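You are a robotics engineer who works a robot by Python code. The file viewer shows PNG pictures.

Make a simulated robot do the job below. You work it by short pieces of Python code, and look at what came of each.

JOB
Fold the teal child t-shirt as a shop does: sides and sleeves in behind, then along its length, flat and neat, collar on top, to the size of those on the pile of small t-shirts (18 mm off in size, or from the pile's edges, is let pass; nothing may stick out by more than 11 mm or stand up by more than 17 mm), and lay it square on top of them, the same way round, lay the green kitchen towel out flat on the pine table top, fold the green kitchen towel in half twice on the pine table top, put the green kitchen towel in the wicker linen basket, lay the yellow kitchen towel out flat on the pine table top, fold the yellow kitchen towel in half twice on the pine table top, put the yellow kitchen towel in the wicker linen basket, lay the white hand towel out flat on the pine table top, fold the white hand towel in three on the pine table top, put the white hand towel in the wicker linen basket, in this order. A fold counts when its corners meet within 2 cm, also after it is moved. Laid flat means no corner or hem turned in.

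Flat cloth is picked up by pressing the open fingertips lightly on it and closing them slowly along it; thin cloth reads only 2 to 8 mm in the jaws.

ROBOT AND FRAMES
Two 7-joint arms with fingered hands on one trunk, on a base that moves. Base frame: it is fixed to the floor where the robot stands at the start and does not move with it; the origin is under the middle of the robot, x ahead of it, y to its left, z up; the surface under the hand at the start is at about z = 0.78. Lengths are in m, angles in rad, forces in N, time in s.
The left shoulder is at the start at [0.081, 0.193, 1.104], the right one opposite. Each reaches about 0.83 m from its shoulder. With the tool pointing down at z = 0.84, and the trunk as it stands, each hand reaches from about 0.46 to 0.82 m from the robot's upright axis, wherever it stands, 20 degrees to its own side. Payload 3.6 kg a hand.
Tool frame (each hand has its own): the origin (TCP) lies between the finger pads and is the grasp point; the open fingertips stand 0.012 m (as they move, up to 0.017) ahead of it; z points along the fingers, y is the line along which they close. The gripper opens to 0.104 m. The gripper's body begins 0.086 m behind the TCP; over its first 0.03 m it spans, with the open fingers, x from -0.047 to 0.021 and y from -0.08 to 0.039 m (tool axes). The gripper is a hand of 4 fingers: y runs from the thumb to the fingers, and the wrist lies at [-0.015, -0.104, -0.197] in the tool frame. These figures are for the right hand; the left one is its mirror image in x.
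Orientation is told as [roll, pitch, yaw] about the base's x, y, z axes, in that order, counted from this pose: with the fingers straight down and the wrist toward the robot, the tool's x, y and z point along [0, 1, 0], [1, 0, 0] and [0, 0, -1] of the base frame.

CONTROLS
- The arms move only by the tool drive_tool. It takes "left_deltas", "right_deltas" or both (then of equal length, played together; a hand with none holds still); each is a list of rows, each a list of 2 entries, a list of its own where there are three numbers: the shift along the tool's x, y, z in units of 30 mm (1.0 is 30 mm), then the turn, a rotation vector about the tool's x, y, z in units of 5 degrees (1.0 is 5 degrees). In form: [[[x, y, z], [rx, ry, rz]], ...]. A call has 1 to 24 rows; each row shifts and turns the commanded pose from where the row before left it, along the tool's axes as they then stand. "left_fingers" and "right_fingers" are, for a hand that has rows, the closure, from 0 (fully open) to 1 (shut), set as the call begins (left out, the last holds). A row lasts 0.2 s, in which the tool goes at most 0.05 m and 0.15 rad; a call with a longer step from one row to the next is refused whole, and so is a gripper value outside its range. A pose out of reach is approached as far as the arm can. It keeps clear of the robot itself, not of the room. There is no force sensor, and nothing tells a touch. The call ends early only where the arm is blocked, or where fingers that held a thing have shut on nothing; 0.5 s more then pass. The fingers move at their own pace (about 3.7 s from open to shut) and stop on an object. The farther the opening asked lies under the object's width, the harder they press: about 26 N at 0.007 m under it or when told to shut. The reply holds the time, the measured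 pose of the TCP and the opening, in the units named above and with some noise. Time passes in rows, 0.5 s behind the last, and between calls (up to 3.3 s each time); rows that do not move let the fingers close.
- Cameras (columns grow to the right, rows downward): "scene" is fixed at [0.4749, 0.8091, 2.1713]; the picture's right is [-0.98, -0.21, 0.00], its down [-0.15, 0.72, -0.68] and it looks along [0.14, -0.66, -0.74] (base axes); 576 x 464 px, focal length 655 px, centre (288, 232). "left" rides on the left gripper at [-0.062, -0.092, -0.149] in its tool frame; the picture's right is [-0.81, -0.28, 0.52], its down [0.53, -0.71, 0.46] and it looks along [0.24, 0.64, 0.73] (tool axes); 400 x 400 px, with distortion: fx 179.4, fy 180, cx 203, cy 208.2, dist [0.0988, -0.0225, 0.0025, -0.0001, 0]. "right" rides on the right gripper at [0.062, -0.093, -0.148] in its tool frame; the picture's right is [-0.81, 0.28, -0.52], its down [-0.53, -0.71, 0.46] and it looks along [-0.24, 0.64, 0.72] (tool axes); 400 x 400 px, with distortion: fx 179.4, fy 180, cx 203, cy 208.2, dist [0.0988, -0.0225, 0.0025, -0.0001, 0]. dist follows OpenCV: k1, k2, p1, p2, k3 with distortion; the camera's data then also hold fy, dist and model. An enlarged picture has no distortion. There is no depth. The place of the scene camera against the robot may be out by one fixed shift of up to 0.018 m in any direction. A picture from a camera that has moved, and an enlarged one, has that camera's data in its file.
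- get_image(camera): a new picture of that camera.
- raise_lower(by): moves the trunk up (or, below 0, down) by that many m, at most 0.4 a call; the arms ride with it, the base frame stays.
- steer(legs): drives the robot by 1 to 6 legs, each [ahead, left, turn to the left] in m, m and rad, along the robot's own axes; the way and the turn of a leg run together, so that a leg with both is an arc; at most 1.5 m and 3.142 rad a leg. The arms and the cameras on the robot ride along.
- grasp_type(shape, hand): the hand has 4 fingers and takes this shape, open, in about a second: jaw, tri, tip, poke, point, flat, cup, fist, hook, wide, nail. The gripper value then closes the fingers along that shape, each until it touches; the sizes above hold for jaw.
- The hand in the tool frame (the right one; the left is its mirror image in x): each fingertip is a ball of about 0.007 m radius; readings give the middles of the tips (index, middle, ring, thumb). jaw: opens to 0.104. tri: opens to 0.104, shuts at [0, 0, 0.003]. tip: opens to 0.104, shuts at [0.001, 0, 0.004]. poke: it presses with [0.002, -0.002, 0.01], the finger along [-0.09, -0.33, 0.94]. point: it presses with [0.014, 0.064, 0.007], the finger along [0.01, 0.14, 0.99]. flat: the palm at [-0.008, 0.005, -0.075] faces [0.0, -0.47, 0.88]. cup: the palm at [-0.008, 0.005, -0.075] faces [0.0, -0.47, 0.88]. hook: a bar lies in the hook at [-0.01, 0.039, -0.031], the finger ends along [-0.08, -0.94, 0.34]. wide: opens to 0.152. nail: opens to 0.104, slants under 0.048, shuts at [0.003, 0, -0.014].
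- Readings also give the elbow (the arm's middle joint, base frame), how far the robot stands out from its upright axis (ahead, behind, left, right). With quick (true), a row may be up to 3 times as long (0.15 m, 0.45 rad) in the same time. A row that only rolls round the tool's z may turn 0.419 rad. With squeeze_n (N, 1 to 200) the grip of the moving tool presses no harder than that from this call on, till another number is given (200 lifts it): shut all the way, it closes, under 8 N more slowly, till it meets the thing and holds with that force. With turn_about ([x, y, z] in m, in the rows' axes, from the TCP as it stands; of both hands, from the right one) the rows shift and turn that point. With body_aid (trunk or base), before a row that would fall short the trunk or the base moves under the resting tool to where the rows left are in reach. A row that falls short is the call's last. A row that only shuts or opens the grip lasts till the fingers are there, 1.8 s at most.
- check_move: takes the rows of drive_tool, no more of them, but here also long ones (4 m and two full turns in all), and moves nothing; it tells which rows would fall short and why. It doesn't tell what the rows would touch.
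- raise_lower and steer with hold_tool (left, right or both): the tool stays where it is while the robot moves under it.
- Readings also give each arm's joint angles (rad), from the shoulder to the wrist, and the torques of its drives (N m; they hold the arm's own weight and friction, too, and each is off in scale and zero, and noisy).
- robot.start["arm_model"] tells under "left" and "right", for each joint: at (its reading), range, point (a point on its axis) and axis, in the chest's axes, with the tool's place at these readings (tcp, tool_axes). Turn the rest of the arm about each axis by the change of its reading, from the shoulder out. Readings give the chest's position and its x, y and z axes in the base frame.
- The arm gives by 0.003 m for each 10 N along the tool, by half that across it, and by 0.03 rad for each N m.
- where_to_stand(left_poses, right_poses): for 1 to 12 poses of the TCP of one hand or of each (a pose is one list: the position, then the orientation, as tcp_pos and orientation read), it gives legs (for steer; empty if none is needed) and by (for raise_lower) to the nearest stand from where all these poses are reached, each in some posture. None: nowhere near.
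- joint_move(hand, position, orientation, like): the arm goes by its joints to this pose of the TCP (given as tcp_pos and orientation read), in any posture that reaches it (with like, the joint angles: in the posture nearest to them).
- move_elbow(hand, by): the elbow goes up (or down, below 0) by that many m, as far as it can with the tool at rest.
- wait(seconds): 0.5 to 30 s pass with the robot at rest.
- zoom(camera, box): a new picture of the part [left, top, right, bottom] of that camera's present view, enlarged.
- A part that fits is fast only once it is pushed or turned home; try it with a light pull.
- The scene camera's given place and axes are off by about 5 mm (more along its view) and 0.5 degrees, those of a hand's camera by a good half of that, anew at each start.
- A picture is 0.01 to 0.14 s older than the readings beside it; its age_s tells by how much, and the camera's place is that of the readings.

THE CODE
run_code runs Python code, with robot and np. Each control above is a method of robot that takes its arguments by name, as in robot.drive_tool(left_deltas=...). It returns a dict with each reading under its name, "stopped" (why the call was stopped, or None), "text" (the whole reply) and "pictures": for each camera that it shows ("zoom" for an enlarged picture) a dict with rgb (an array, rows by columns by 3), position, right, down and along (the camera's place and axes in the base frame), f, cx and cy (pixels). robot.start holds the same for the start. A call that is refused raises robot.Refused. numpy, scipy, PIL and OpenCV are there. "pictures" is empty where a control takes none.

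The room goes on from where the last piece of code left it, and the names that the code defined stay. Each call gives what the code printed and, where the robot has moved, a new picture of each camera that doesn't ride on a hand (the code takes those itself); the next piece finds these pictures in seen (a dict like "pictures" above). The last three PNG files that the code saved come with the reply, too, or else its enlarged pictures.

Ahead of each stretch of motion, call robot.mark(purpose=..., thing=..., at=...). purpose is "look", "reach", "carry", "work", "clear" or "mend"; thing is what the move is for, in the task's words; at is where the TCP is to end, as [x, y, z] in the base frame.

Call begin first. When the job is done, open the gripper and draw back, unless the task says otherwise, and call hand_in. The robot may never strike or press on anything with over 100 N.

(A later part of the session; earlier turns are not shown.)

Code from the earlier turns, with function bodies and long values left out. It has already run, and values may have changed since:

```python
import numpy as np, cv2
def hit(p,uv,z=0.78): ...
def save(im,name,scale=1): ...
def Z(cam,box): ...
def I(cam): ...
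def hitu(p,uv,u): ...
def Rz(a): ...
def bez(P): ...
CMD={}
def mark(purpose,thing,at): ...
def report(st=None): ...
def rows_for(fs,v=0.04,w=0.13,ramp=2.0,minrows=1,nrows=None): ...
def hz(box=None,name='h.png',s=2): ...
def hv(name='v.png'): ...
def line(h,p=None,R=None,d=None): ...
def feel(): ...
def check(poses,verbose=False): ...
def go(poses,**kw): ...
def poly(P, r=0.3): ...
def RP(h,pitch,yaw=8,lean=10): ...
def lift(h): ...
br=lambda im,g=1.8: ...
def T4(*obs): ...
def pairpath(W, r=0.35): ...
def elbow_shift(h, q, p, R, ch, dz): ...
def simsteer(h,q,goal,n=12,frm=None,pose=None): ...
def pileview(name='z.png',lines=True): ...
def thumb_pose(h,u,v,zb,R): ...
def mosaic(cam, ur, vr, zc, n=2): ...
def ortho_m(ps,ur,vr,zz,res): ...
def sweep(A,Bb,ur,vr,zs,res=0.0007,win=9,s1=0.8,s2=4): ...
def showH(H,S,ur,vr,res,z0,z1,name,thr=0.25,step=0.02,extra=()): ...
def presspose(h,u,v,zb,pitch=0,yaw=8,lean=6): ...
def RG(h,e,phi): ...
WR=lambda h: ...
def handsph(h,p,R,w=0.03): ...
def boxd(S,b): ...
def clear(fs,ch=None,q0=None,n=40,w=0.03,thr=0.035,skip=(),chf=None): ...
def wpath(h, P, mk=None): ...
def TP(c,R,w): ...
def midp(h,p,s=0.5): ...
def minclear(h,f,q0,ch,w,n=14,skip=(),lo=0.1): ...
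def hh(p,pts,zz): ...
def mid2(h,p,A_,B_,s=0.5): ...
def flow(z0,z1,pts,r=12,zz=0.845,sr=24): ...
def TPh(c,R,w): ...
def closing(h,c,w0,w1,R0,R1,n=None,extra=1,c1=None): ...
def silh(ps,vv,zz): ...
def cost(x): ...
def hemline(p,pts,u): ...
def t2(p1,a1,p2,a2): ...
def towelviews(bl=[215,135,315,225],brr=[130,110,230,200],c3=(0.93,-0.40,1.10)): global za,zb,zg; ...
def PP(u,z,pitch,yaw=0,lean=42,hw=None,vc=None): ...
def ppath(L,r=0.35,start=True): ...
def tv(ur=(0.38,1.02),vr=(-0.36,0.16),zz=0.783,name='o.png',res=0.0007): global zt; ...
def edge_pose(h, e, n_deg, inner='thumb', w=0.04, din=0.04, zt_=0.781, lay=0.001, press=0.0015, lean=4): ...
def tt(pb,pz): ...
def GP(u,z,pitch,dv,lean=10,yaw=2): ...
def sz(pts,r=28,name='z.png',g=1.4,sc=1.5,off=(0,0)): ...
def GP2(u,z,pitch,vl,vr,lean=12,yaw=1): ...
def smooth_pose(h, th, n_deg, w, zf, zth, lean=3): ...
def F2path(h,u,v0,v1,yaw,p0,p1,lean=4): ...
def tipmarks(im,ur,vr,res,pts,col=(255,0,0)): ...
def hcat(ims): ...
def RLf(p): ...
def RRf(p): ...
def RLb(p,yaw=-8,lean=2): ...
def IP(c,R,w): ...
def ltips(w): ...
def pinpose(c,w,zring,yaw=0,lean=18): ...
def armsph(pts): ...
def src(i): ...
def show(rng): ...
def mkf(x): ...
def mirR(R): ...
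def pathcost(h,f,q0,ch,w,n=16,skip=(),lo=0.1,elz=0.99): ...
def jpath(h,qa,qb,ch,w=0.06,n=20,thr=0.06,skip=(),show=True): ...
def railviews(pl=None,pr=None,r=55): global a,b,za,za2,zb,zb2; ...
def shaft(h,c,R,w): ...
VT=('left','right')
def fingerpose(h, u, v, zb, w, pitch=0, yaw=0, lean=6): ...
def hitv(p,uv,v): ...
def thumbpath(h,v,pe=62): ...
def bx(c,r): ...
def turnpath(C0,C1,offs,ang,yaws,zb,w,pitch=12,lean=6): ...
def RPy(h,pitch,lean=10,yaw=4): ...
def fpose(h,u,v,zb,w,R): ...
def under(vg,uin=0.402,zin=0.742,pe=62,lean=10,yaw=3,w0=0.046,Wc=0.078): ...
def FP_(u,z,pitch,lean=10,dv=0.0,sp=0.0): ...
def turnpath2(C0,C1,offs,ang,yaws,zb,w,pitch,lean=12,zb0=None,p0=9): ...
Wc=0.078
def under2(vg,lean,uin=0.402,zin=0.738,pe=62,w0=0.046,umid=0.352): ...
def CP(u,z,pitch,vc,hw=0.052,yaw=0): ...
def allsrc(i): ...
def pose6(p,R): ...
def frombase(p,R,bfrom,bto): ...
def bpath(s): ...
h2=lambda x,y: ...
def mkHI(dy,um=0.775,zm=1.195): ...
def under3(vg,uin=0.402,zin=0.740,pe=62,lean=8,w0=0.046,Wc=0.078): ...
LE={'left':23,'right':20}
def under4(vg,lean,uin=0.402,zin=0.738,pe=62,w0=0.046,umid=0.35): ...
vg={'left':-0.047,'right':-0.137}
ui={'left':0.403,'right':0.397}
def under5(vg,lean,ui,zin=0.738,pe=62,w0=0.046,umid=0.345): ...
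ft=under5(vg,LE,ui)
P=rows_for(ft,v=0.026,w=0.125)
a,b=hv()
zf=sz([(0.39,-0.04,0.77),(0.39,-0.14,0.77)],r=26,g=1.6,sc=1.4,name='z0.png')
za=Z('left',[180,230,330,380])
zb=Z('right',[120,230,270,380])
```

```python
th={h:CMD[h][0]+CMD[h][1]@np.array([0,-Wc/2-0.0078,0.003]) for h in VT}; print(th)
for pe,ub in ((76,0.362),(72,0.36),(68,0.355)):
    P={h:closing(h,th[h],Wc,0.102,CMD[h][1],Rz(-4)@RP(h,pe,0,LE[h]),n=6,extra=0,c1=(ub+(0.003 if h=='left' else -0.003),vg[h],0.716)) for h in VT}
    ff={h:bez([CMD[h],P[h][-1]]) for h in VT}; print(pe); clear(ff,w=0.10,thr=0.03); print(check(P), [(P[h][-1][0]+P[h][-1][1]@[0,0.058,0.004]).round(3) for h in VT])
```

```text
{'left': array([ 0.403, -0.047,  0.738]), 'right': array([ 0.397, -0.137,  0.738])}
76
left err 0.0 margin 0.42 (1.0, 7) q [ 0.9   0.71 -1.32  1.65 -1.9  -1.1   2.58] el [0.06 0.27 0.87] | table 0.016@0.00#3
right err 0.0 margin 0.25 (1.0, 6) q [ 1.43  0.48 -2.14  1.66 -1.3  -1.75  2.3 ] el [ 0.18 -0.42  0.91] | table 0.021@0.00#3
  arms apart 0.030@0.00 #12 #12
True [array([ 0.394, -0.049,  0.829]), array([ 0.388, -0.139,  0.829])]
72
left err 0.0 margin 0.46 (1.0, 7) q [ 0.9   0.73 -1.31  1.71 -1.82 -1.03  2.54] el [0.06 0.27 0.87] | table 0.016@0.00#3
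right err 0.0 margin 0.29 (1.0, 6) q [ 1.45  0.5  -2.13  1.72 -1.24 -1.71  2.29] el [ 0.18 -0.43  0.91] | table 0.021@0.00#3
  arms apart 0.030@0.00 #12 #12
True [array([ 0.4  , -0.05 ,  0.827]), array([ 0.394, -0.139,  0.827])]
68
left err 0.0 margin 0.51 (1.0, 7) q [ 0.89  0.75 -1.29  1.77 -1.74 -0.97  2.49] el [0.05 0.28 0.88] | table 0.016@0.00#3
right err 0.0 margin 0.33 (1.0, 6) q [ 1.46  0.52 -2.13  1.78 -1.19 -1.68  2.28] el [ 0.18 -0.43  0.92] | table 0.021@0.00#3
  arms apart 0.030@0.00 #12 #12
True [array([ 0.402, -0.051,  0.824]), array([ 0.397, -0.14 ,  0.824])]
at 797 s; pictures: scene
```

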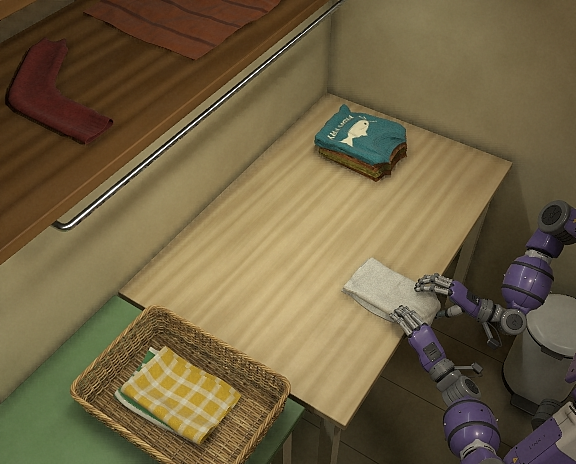

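```python
W2=0.102
def backpath(h):
    o=0.003 if h=='left' else -0.003
    g=poly([(th[h],CMD[h][1]),(np.array([0.362+o,vg[h],0.736]),Rz(-4)@RP(h,70,0,LE[h])),(np.array([0.352+o,vg[h],0.717]),Rz(-4)@RP(h,76,0,LE[h]))],0.4)
    n=9; return [TPh(*g((i+1)/n),min(W2,Wc+0.0056*(i+1.2))) for i in range(n)]
P={h:backpath(h) for h in VT}
print([ (p+R@[0.027,min(W2,Wc+0.0056*(i+1.2))/2+0.007,0])[[0,2]].round(3).tolist() for i,(p,R) in enumerate(P['left'])], check(P))
mark('mend','white hand towel',(0.366,-0.092,0.774))
st=go(P,lw=W2,rw=W2); feel()
a,b=hv(); za=Z('left',[180,190,330,340]); zb=Z('right',[80,190,230,340]); save(br(np.hstack([za['rgb'],zb['rgb']]),2.0),'h.png',2)
zt=tv((0.32,0.66),(-0.24,0.06),0.795,res=0.0005)
```

```text
[[0.448, 0.823], [0.441, 0.829], [0.433, 0.835], [0.422, 0.841], [0.413, 0.84], [0.405, 0.837], [0.401, 0.834], [0.397, 0.831], [0.393, 0.828]] True
l [ 0.368  -0.0471  0.7737] d [ 1.4 -0.4 -1. ] ang 0.2 w 0.0975 q [ 0.88  0.71 -1.32  1.66 -1.91 -1.1   2.57] el [0.05 0.27 0.87]
r [ 0.3602 -0.1378  0.7735] d [-0.2  1.  -1.2] ang 0.2 w 0.0967 q [ 1.34  0.52 -2.04  1.68 -1.38 -1.69  2.26] el [ 0.16 -0.43  0.9 ]
base [-0.113 -0.104] 0.3 chest [-0.049 -0.107  1.118] t 798.9
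l tips [[-5.8, 53.2, 3.2], [10.3, 57.3, 4.8], [28.3, 58.3, -0.2], [0.4, -58.4, 2.1]] tq [7.79, 4.0, 3.13, 4.8, -0.15, -0.62, 0.06] tipz [0.8182 0.8202 0.8206 0.7095]
r tips [[5.4, 56.1, 3.6], [-10.7, 58.3, 3.6], [-26.9, 57.7, -0.6], [0.1, -57.5, 1.2]] tq [8.08, 0.73, 3.13, 4.69, -0.62, -0.54, 0.1] tipz [0.8205 0.8213 0.8203 0.7105]
at 799 s; pictures: scene, v.png, h.png, o.png
```

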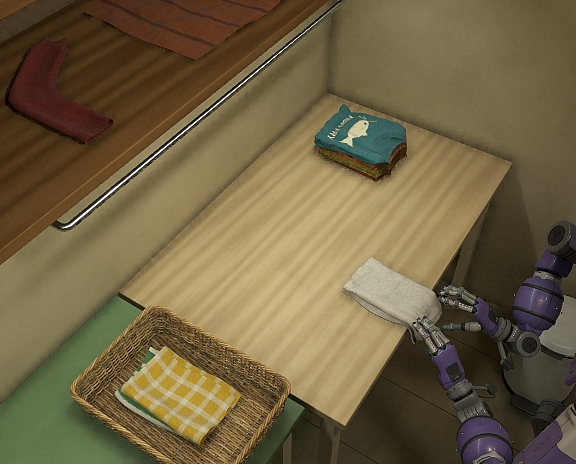

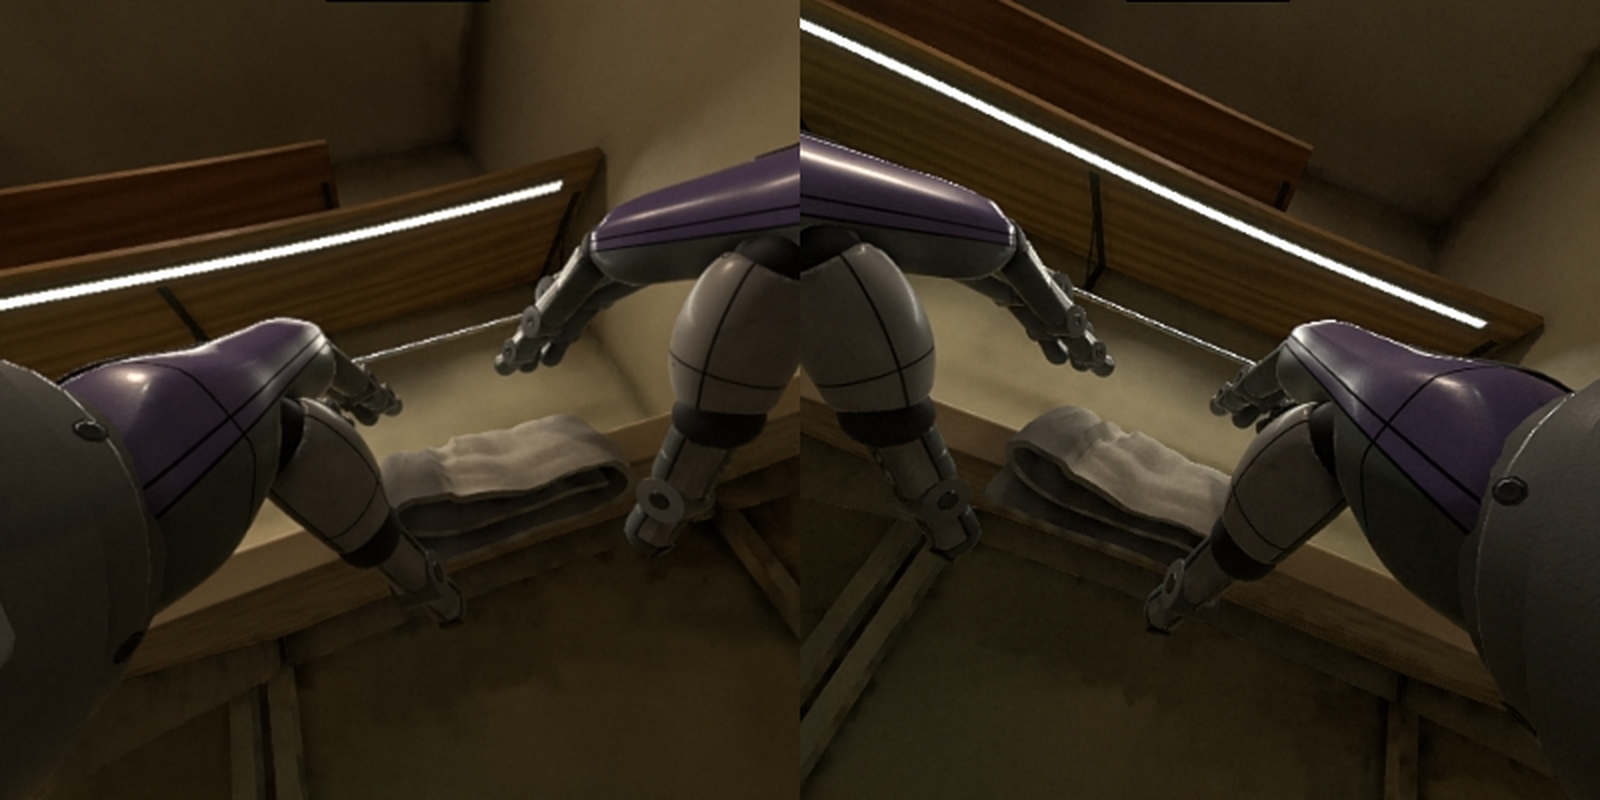

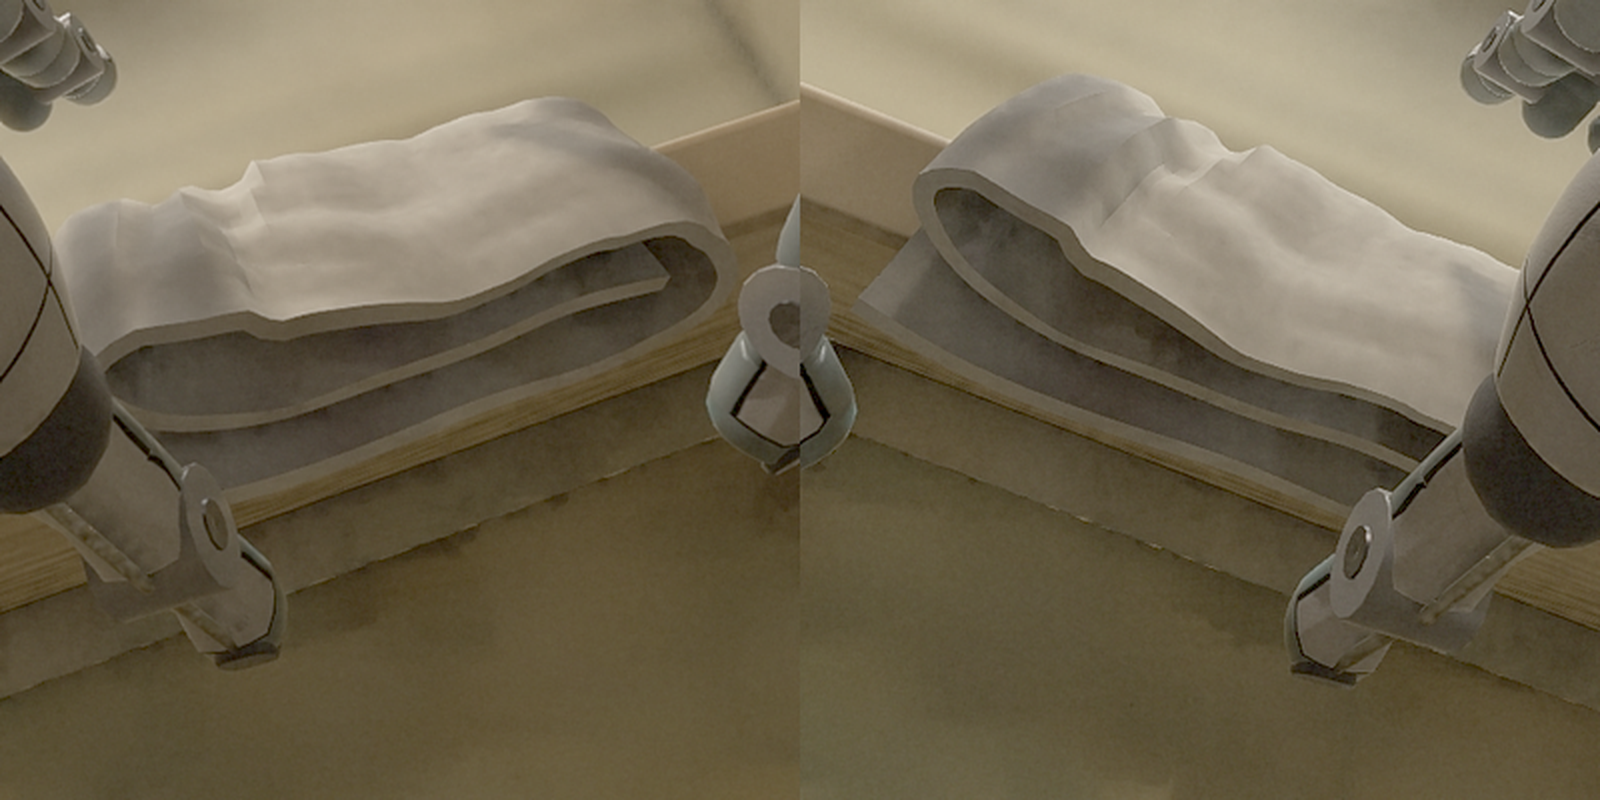

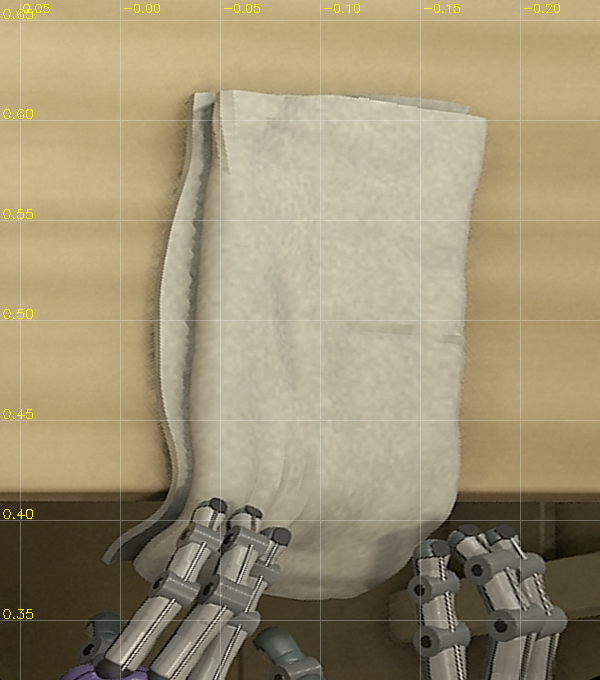

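```python
s=I('scene'); zs_=sz([(0.385,-0.03,0.76),(0.385,-0.15,0.765)],r=22,g=1.6,sc=1.4,name='z0.png')
def curve_match(pa_,pts_a,pb_,pts_b):
    out=[]
    pb_d=np.vstack([np.linspace(pts_b[i],pts_b[i+1],30) for i in range(len(pts_b)-1)])
    for x in pts_a:
        r=[T4((pa_,x),(pb_,y)) for y in pb_d]; e=[np.abs(np.array(k[1])).sum() for k in r]; j=int(np.argmin(e)); out.append((r[j][0].round(3).tolist(),round(e[j],1)))
    return out
print('hemC',hitv(zb,np.array([[60,304]])/2,-0.027).round(4), hitv(zb,np.array([[60,304]])/2,-0.032).round(4))
print('kink top',T4((za,(250/2,315/2)),(zb,((1072-800)/2,238/2))),T4((za,(280/2,325/2)),(zb,((1095-800)/2,268/2))))
print('nose L',hitv(zb,np.array([[120,200]])/2,-0.03).round(4),'nose R',hitv(za,np.array([[728,265]])/2,-0.157).round(4),'hemA',hitu(za,np.array([[666,282]])/2,0.375).round(4))
for u in (0.372,0.38,0.388): print(u,hitu(za,np.array([[240,510],[450,430],[640,355],[725,290]])/2,u).round(3)[:,1:].tolist(),hitu(zb,np.array([[60,310],[200,395],[400,465],[540,520]])/2,u).round(3)[:,1:].tolist())
```

```text
hemC [[ 0.4012 -0.027   0.741 ]] [[ 0.3886 -0.032   0.7401]]
kink top (array([ 0.3662, -0.0672,  0.7611]), [[-0.5, -1.3], [-0.5, 1.3]]) (array([ 0.3702, -0.0725,  0.7584]), [[-0.4, -1.0], [-0.4, 1.0]])
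nose L [[ 0.3917 -0.03    0.7627]] nose R [[ 0.371  -0.157   0.7426]] hemA [[ 0.375  -0.1466  0.7438]]
0.372 [[-0.054, 0.731], [-0.094, 0.732], [-0.133, 0.733], [-0.154, 0.739]] [[-0.039, 0.738], [-0.068, 0.733], [-0.104, 0.734], [-0.131, 0.734]]
0.38 [[-0.055, 0.731], [-0.097, 0.732], [-0.137, 0.733], [-0.16, 0.739]] [[-0.036, 0.739], [-0.066, 0.734], [-0.104, 0.734], [-0.131, 0.734]]
0.388 [[-0.056, 0.732], [-0.1, 0.733], [-0.142, 0.734], [-0.165, 0.74]] [[-0.033, 0.739], [-0.064, 0.734], [-0.103, 0.735], [-0.132, 0.734]]
at 799 s; pictures: z0.png
```

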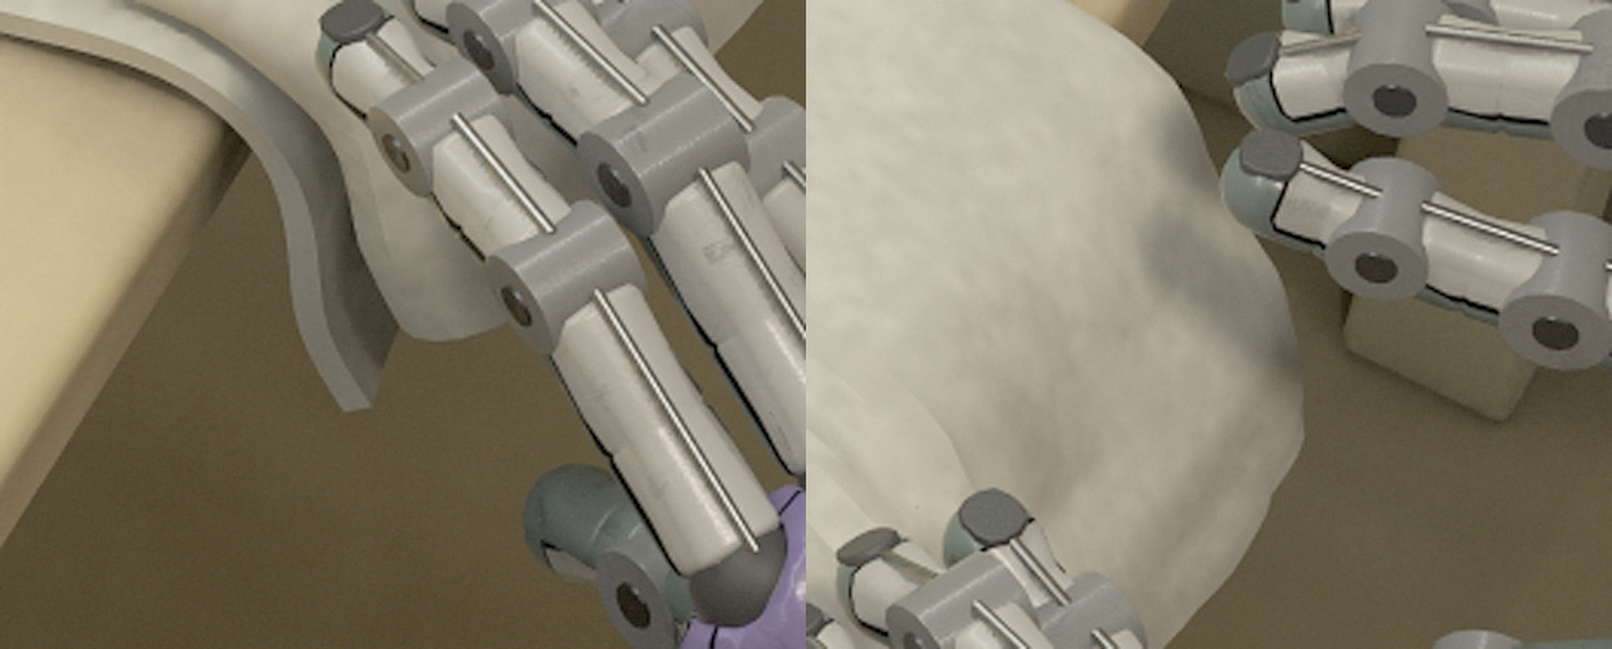

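```python
print('hemC',T4((zb,(60/2,304/2)),(zs_[0],(360/1.4,407/1.4))))
print('edge profile',hitv(zs_[0],np.array([[345,408],[300,340],[285,230],[255,160],[200,105]])/1.4,-0.028).round(3)[:,[0,2]].tolist())
th={h:CMD[h][0]+CMD[h][1]@np.array([0,-W2/2-0.0078,0.003]) for h in VT}
oo={'left':0.003,'right':-0.004}
RA={h:Rz(-4)@RP(h,83,0,LE[h]) for h in VT}
A_={h:TPh(np.array([0.403+oo[h],vg[h],0.713]),RA[h],W2) for h in VT}
fs={h:bez([CMD[h],TPh(np.array([0.37+oo[h],vg[h],0.711]),RA[h],W2),A_[h]]) for h in VT}
q=clear(fs,w=W2,thr=0.03); P=rows_for(fs,v=0.012); print(len(P['left']),check(P))
```

```text
hemC (array([ 0.3888, -0.031 ,  0.7396]), [[-3.1, 0.5], [0.9, -5.2]])
edge profile [[0.39, 0.74], [0.399, 0.75], [0.404, 0.773], [0.411, 0.785], [0.42, 0.791]]
left err 0.0 margin 0.28 (1.0, 7) q [ 0.97  0.6  -1.33  1.41 -2.02 -1.19  2.72] el [0.08 0.24 0.86] | table 0.022@1.00#3
right err 0.0 margin 0.29 (0.5, 6) q [ 1.36  0.44 -2.01  1.44 -1.42 -1.69  2.38] el [ 0.17 -0.41  0.89] | table 0.025@1.00#3
  arms apart 0.030@0.00 #12 #12
6 True
at 799 s; pictures: scene
```

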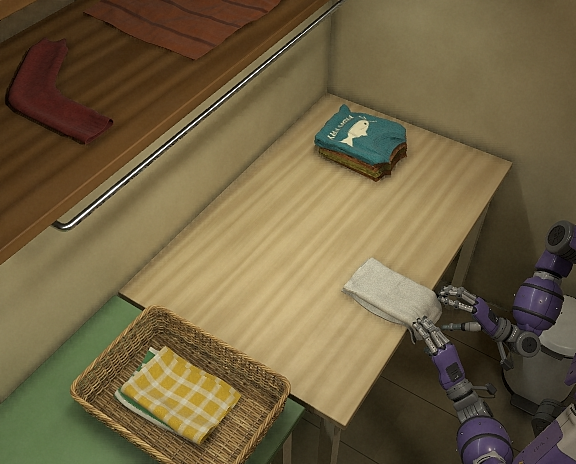

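```python
st=go(P); feel()
a,b=hv(); za=Z('left',[180,190,330,340]); zb=Z('right',[80,190,230,340]); save(br(np.hstack([za['rgb'],zb['rgb']]),2.0),'h.png',2)
zs_=sz([(0.385,-0.03,0.76)],r=22,g=1.6,sc=1.4,name='z0.png')
```

```text
l [ 0.4119 -0.0468  0.7702] d [ 1.4 -0.6 -1.5] ang 0.3 w 0.0975 q [ 0.98  0.6  -1.33  1.4  -2.02 -1.19  2.72] el [0.08 0.24 0.86]
r [ 0.4044 -0.1377  0.7703] d [ 1.1  0.6 -1.4] ang 0.4 w 0.0967 q [ 1.32  0.45 -1.94  1.44 -1.46 -1.64  2.38] el [ 0.16 -0.41  0.89]
base [-0.113 -0.104] 0.3 chest [-0.049 -0.107  1.118] t 800.6
l tips [[-5.8, 53.2, 3.2], [10.3, 57.3, 4.8], [28.3, 58.3, -0.2], [0.4, -58.4, 2.1]] tq [9.45, 2.8, 3.51, 4.15, 0.0, -0.68, 0.07] tipz [0.8159 0.8191 0.8198 0.705 ]
r tips [[5.4, 56.1, 3.6], [-10.7, 58.3, 3.6], [-26.9, 57.7, -0.6], [0.1, -57.5, 1.2]] tq [8.78, 0.5, 3.23, 4.2, -0.59, -0.63, 0.07] tipz [0.8187 0.8202 0.8194 0.7061]
at 801 s; pictures: scene, v.png, h.png, z0.png
```

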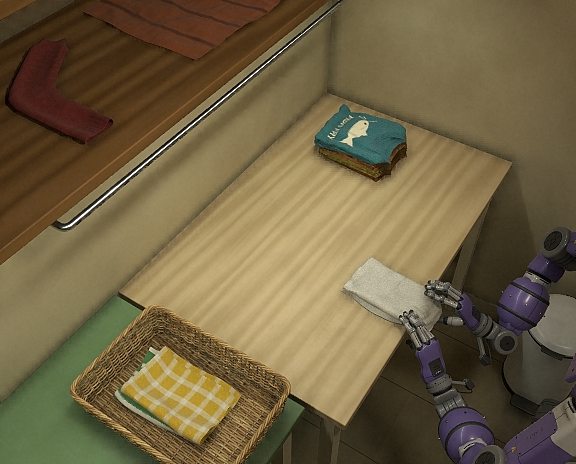

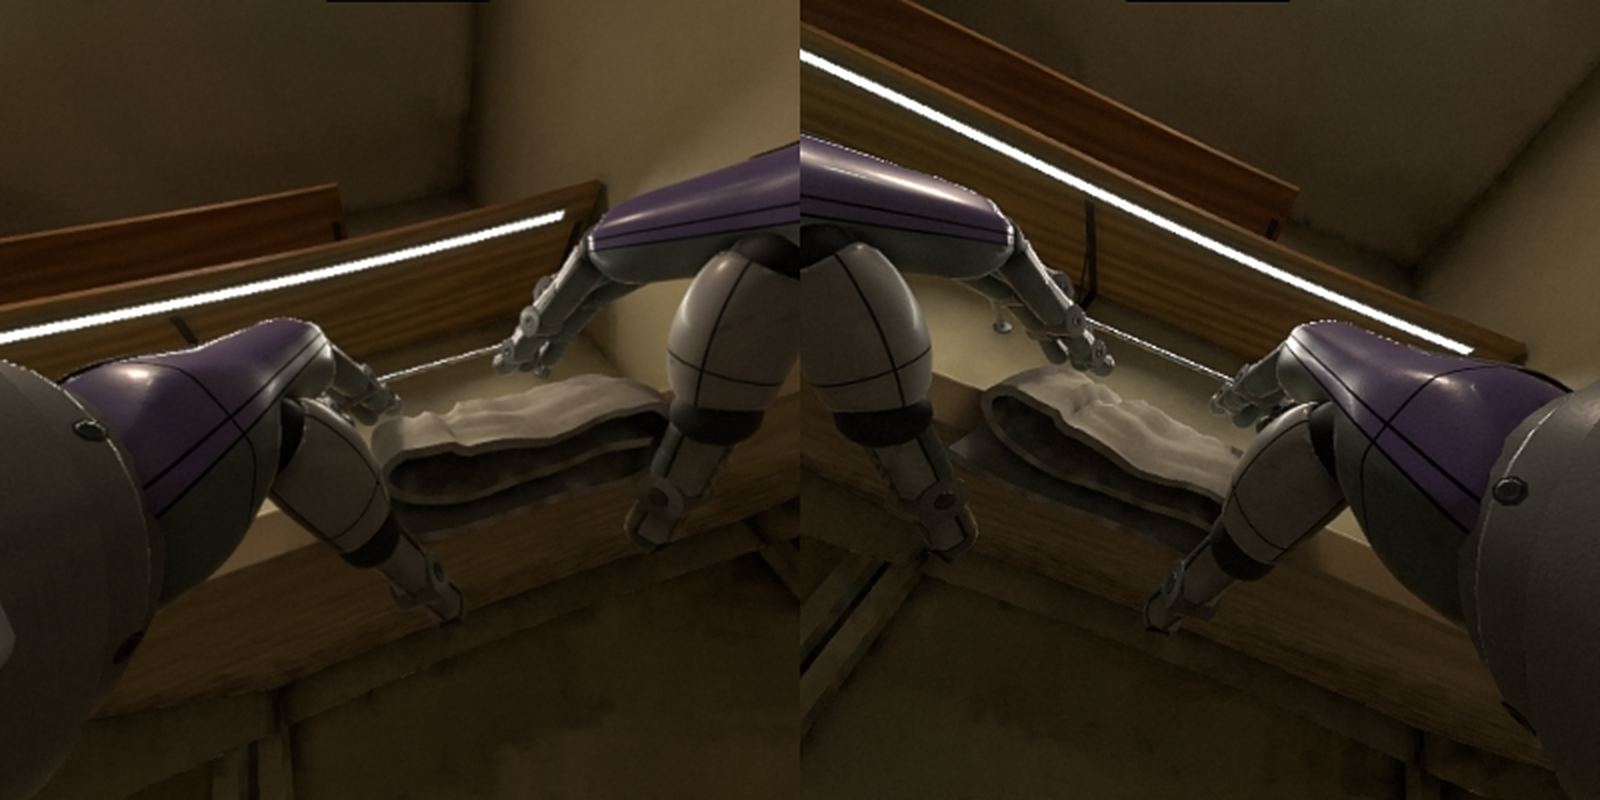

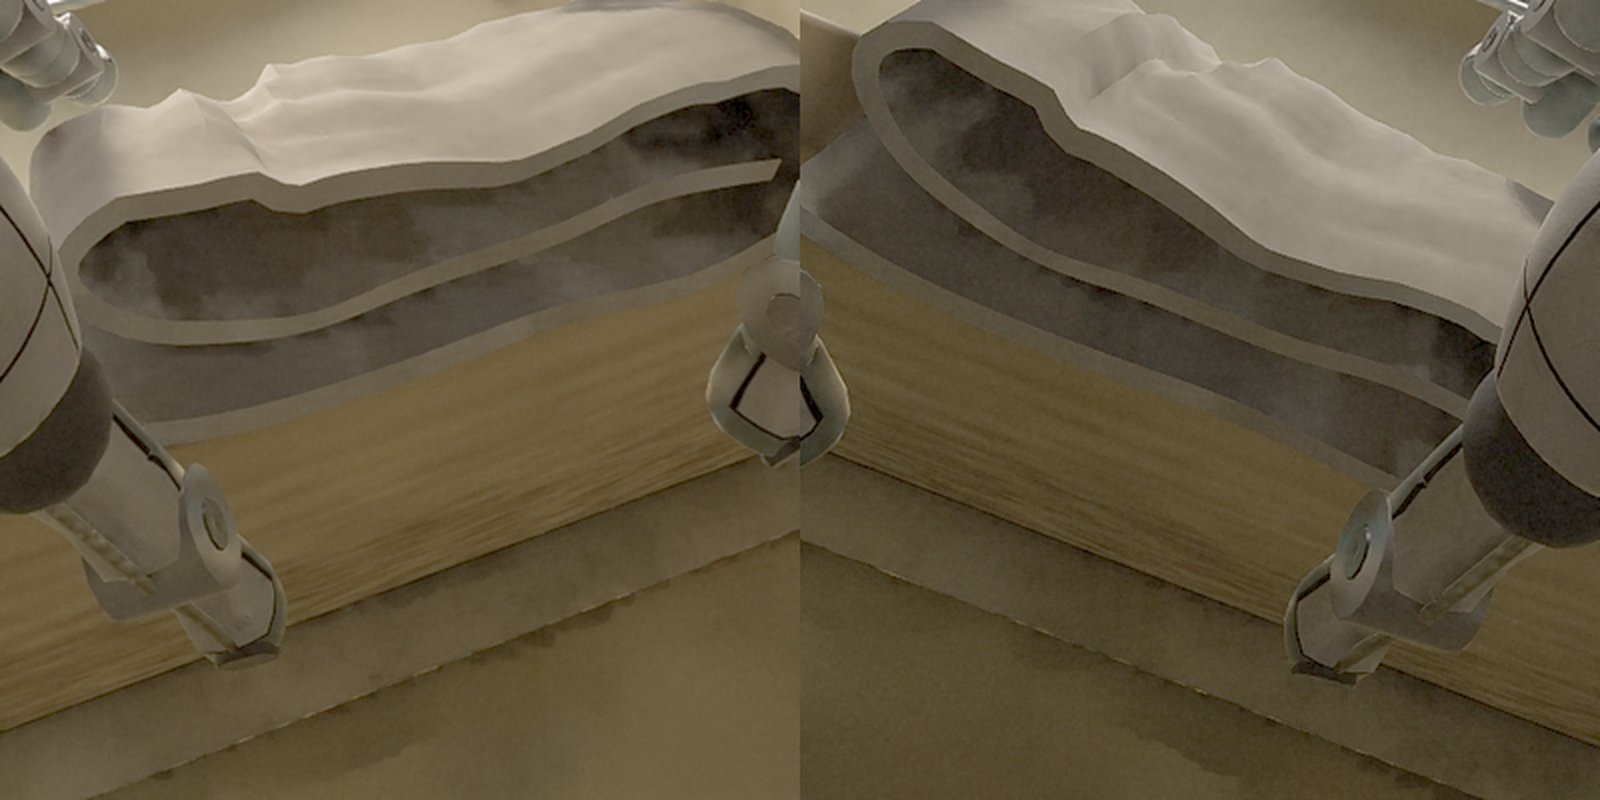

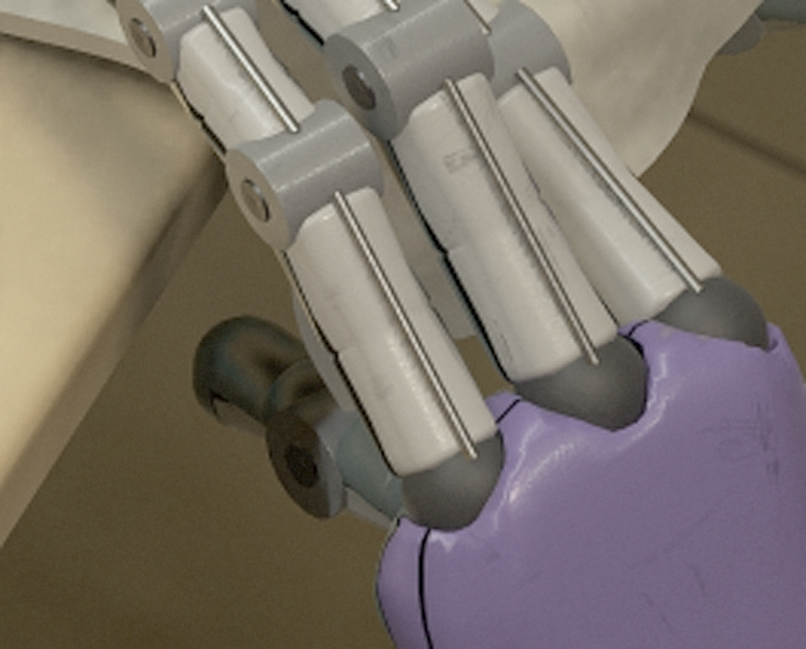

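```python
SC={'left':[(0.406,0.713),(0.406,0.727),(0.394,0.742),(0.387,0.758),(0.385,0.773)],'right':[(0.399,0.713),(0.399,0.724),(0.386,0.740),(0.378,0.756),(0.375,0.773)]}
n=13; P={}
for h in VT:
    g=poly([(np.array([u,vg[h],z]),Rz(-4-0.5*i)@RP(h,pt,0,LE[h])) for i,((u,z),pt) in enumerate(zip(SC[h],(83,82,79,75,70)))],0.4)
    P[h]=[TPh(*g((i+1)/n),max(0.03,0.101-0.0056*(i+1))) for i in range(n)]
print(check(P))
mark('reach','white hand towel',(0.385,-0.092,0.79))
st=go(P,lw=0.03,rw=0.03); feel()
a,b=hv(); za=Z('left',[170,170,320,320]); zb=Z('right',[90,170,240,320]); save(br(np.hstack([za['rgb'],zb['rgb']]),2.0),'h.png',2)
zt=tv((0.32,0.66),(-0.24,0.06),0.795,res=0.0005)
```

```text
True
l [ 0.3916 -0.0472  0.794 ] d [ 1.3 -0.8 -1.4] ang 0.1 w 0.0199 q [ 0.93  0.77 -1.27  1.78 -1.76 -0.92  2.53] el [0.06 0.28 0.88]
r [ 0.3807 -0.138   0.7942] d [ 0.7  0.6 -1.2] ang 0.2 w 0.0164 q [ 1.35  0.58 -1.92  1.82 -1.28 -1.57  2.17] el [ 0.16 -0.45  0.9 ]
base [-0.113 -0.104] 0.3 chest [-0.049 -0.107  1.118] t 803.6
l tips [[-6.2, 16.0, 3.7], [11.1, 17.0, 3.3], [28.4, 12.8, 0.0], [-0.2, -17.4, 2.2]] tq [8.25, 4.24, 3.91, 4.51, -0.29, -0.78, 0.11] tipz [0.8017 0.8005 0.7952 0.77  ]
r tips [[6.7, 14.6, 3.7], [-10.6, 15.1, 3.7], [-26.8, 10.2, 0.2], [1.4, -16.3, 2.6]] tq [7.87, 0.82, 3.44, 4.67, -0.92, -0.54, 0.15] tipz [0.8005 0.799  0.7937 0.7712]
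at 804 s; pictures: scene, v.png, h.png, o.png
```

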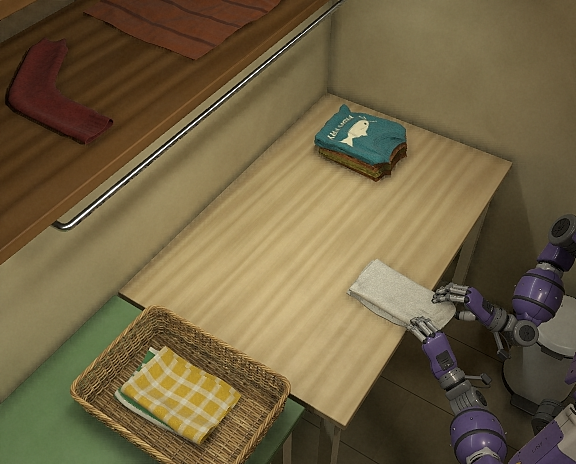

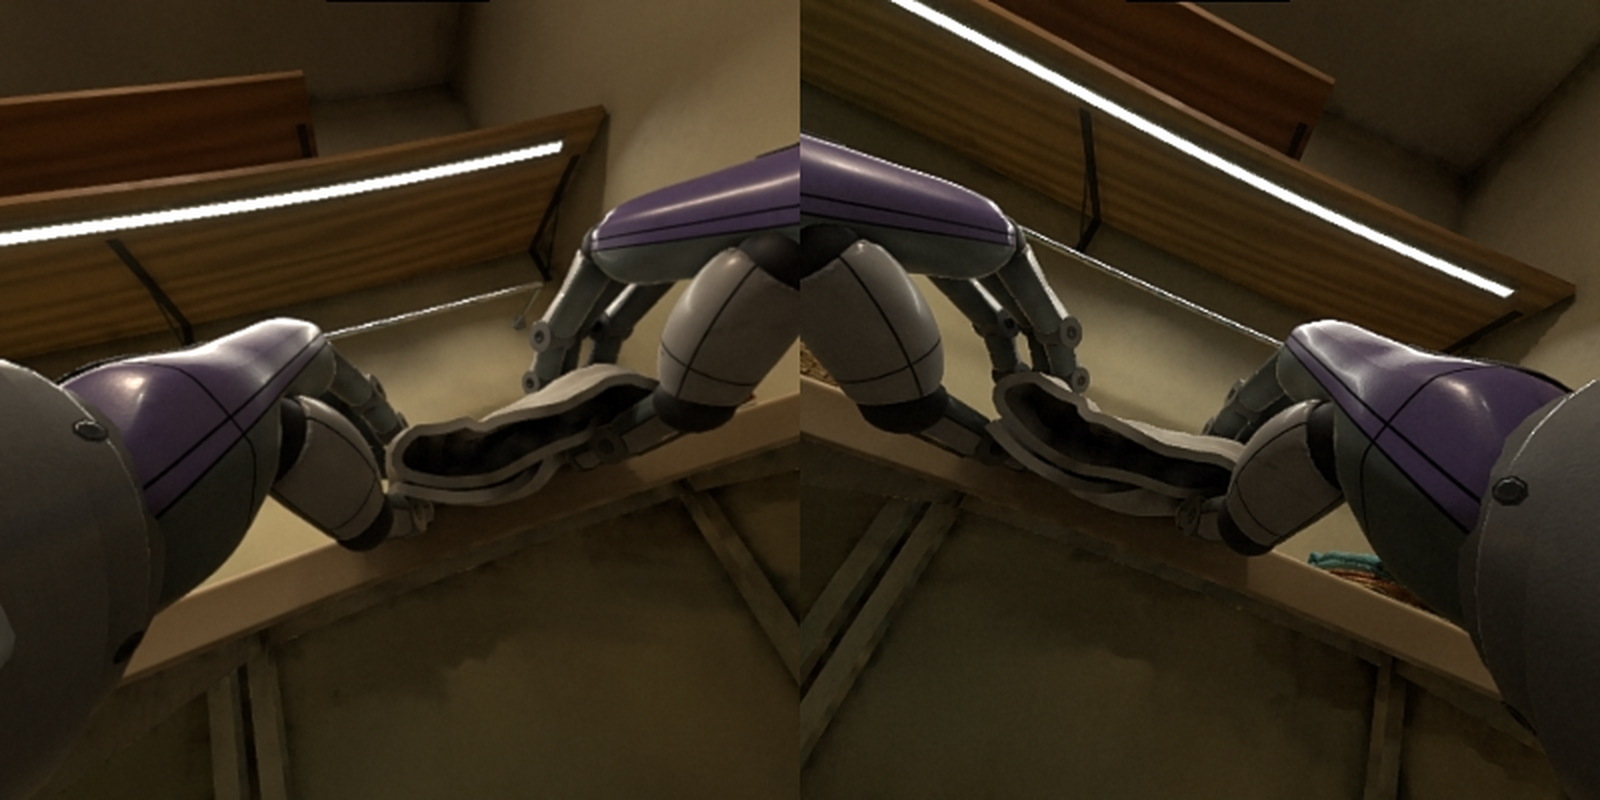

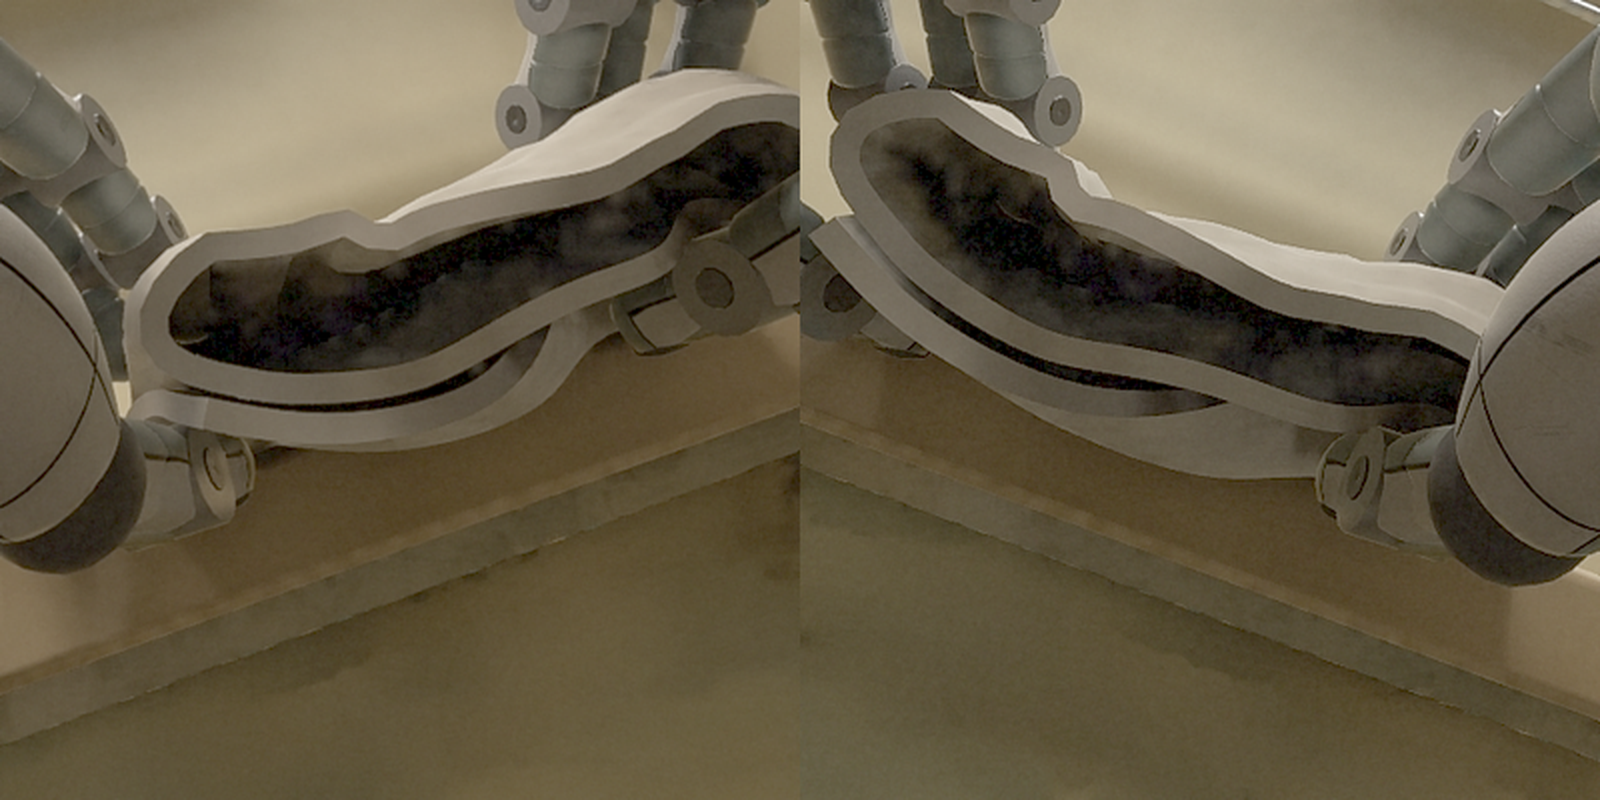

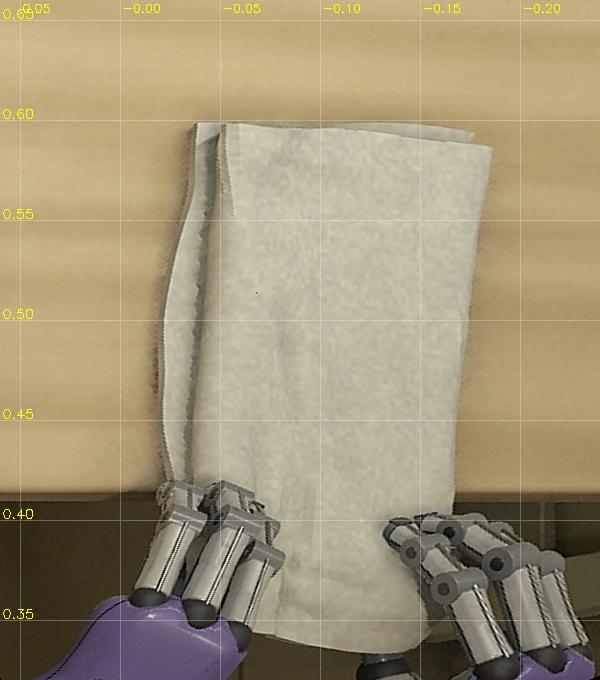

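```python
za=Z('left',[265,175,345,255]); zb=Z('right',[140,205,220,285]); save(br(np.hstack([za['rgb'],zb['rgb']]),2.4),'h.png',2)
zs_=sz([(0.36,-0.04,0.79),(0.35,-0.135,0.79)],r=20,g=1.4,sc=1.4,name='z0.png')
```

```text
at 804 s; pictures: h.png, z0.png
```

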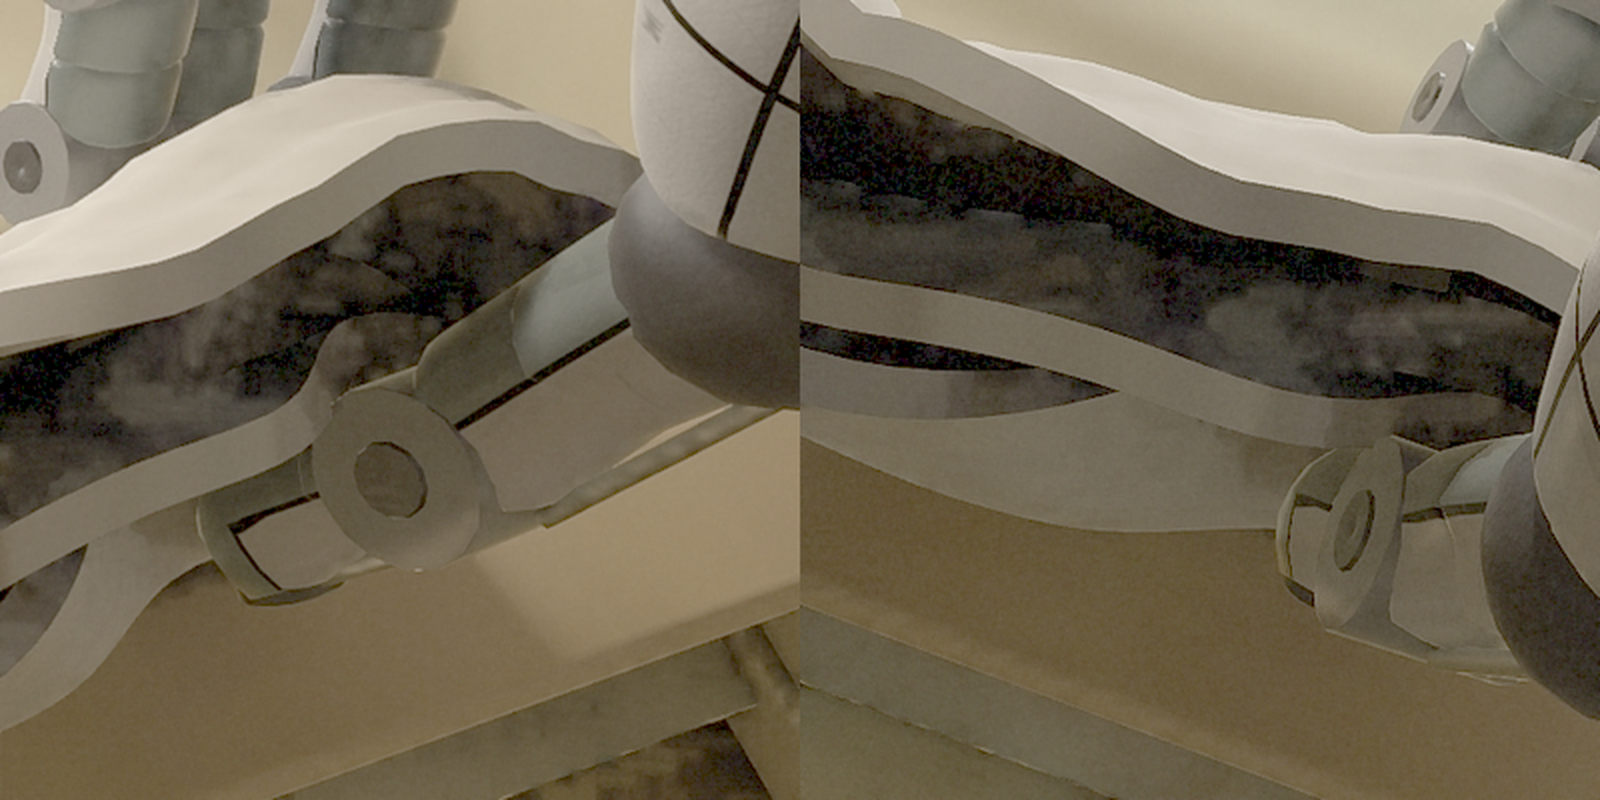

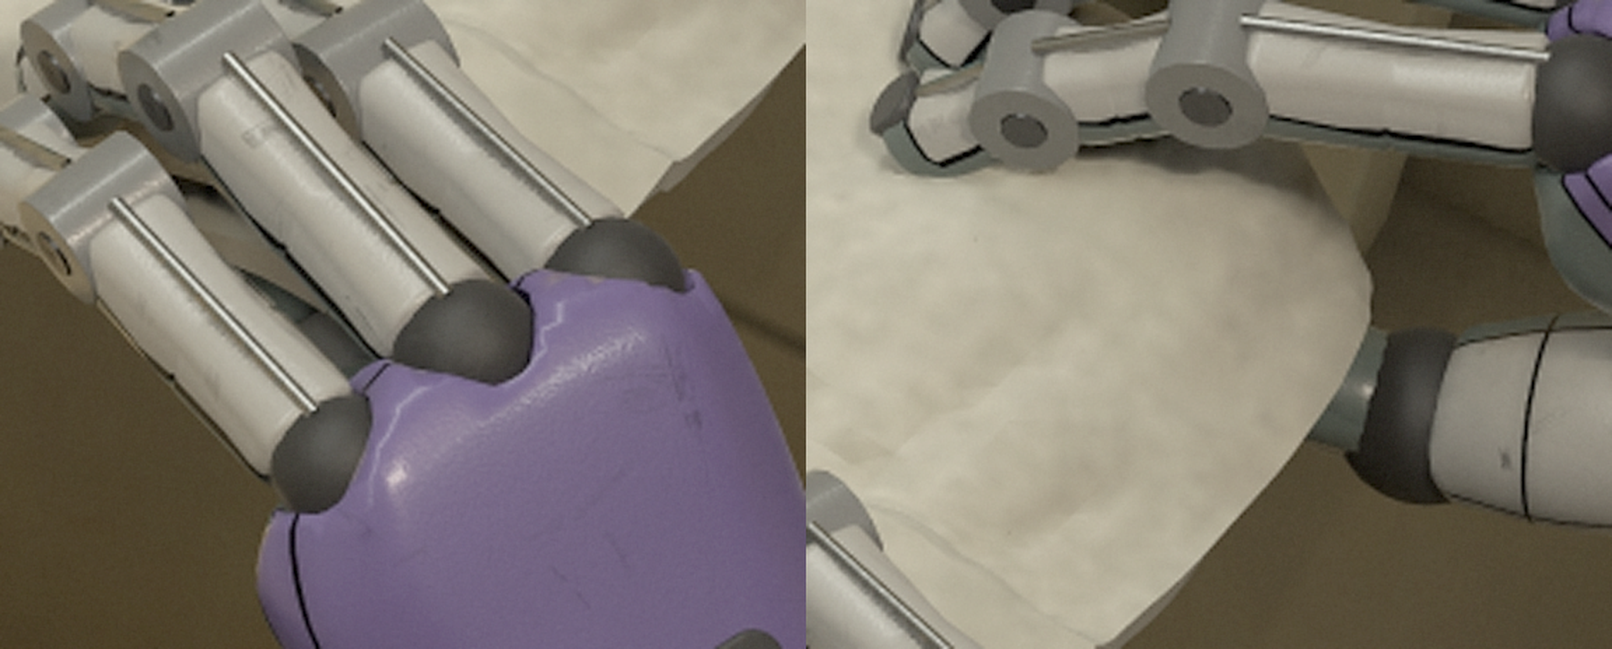

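```python
report()
```

```text
l [ 0.3916 -0.0472  0.794 ] d [ 1.3 -0.8 -1.4] ang 0.1 w 0.0199 q [ 0.93  0.77 -1.27  1.78 -1.76 -0.92  2.53] el [0.06 0.28 0.88]
r [ 0.3807 -0.138   0.7942] d [ 0.7  0.6 -1.2] ang 0.2 w 0.0164 q [ 1.35  0.58 -1.92  1.82 -1.28 -1.57  2.17] el [ 0.16 -0.45  0.9 ]
base [-0.113 -0.104] 0.3 chest [-0.049 -0.107  1.118] t 803.6
at 804 s; pictures: none, as the robot has not moved
```

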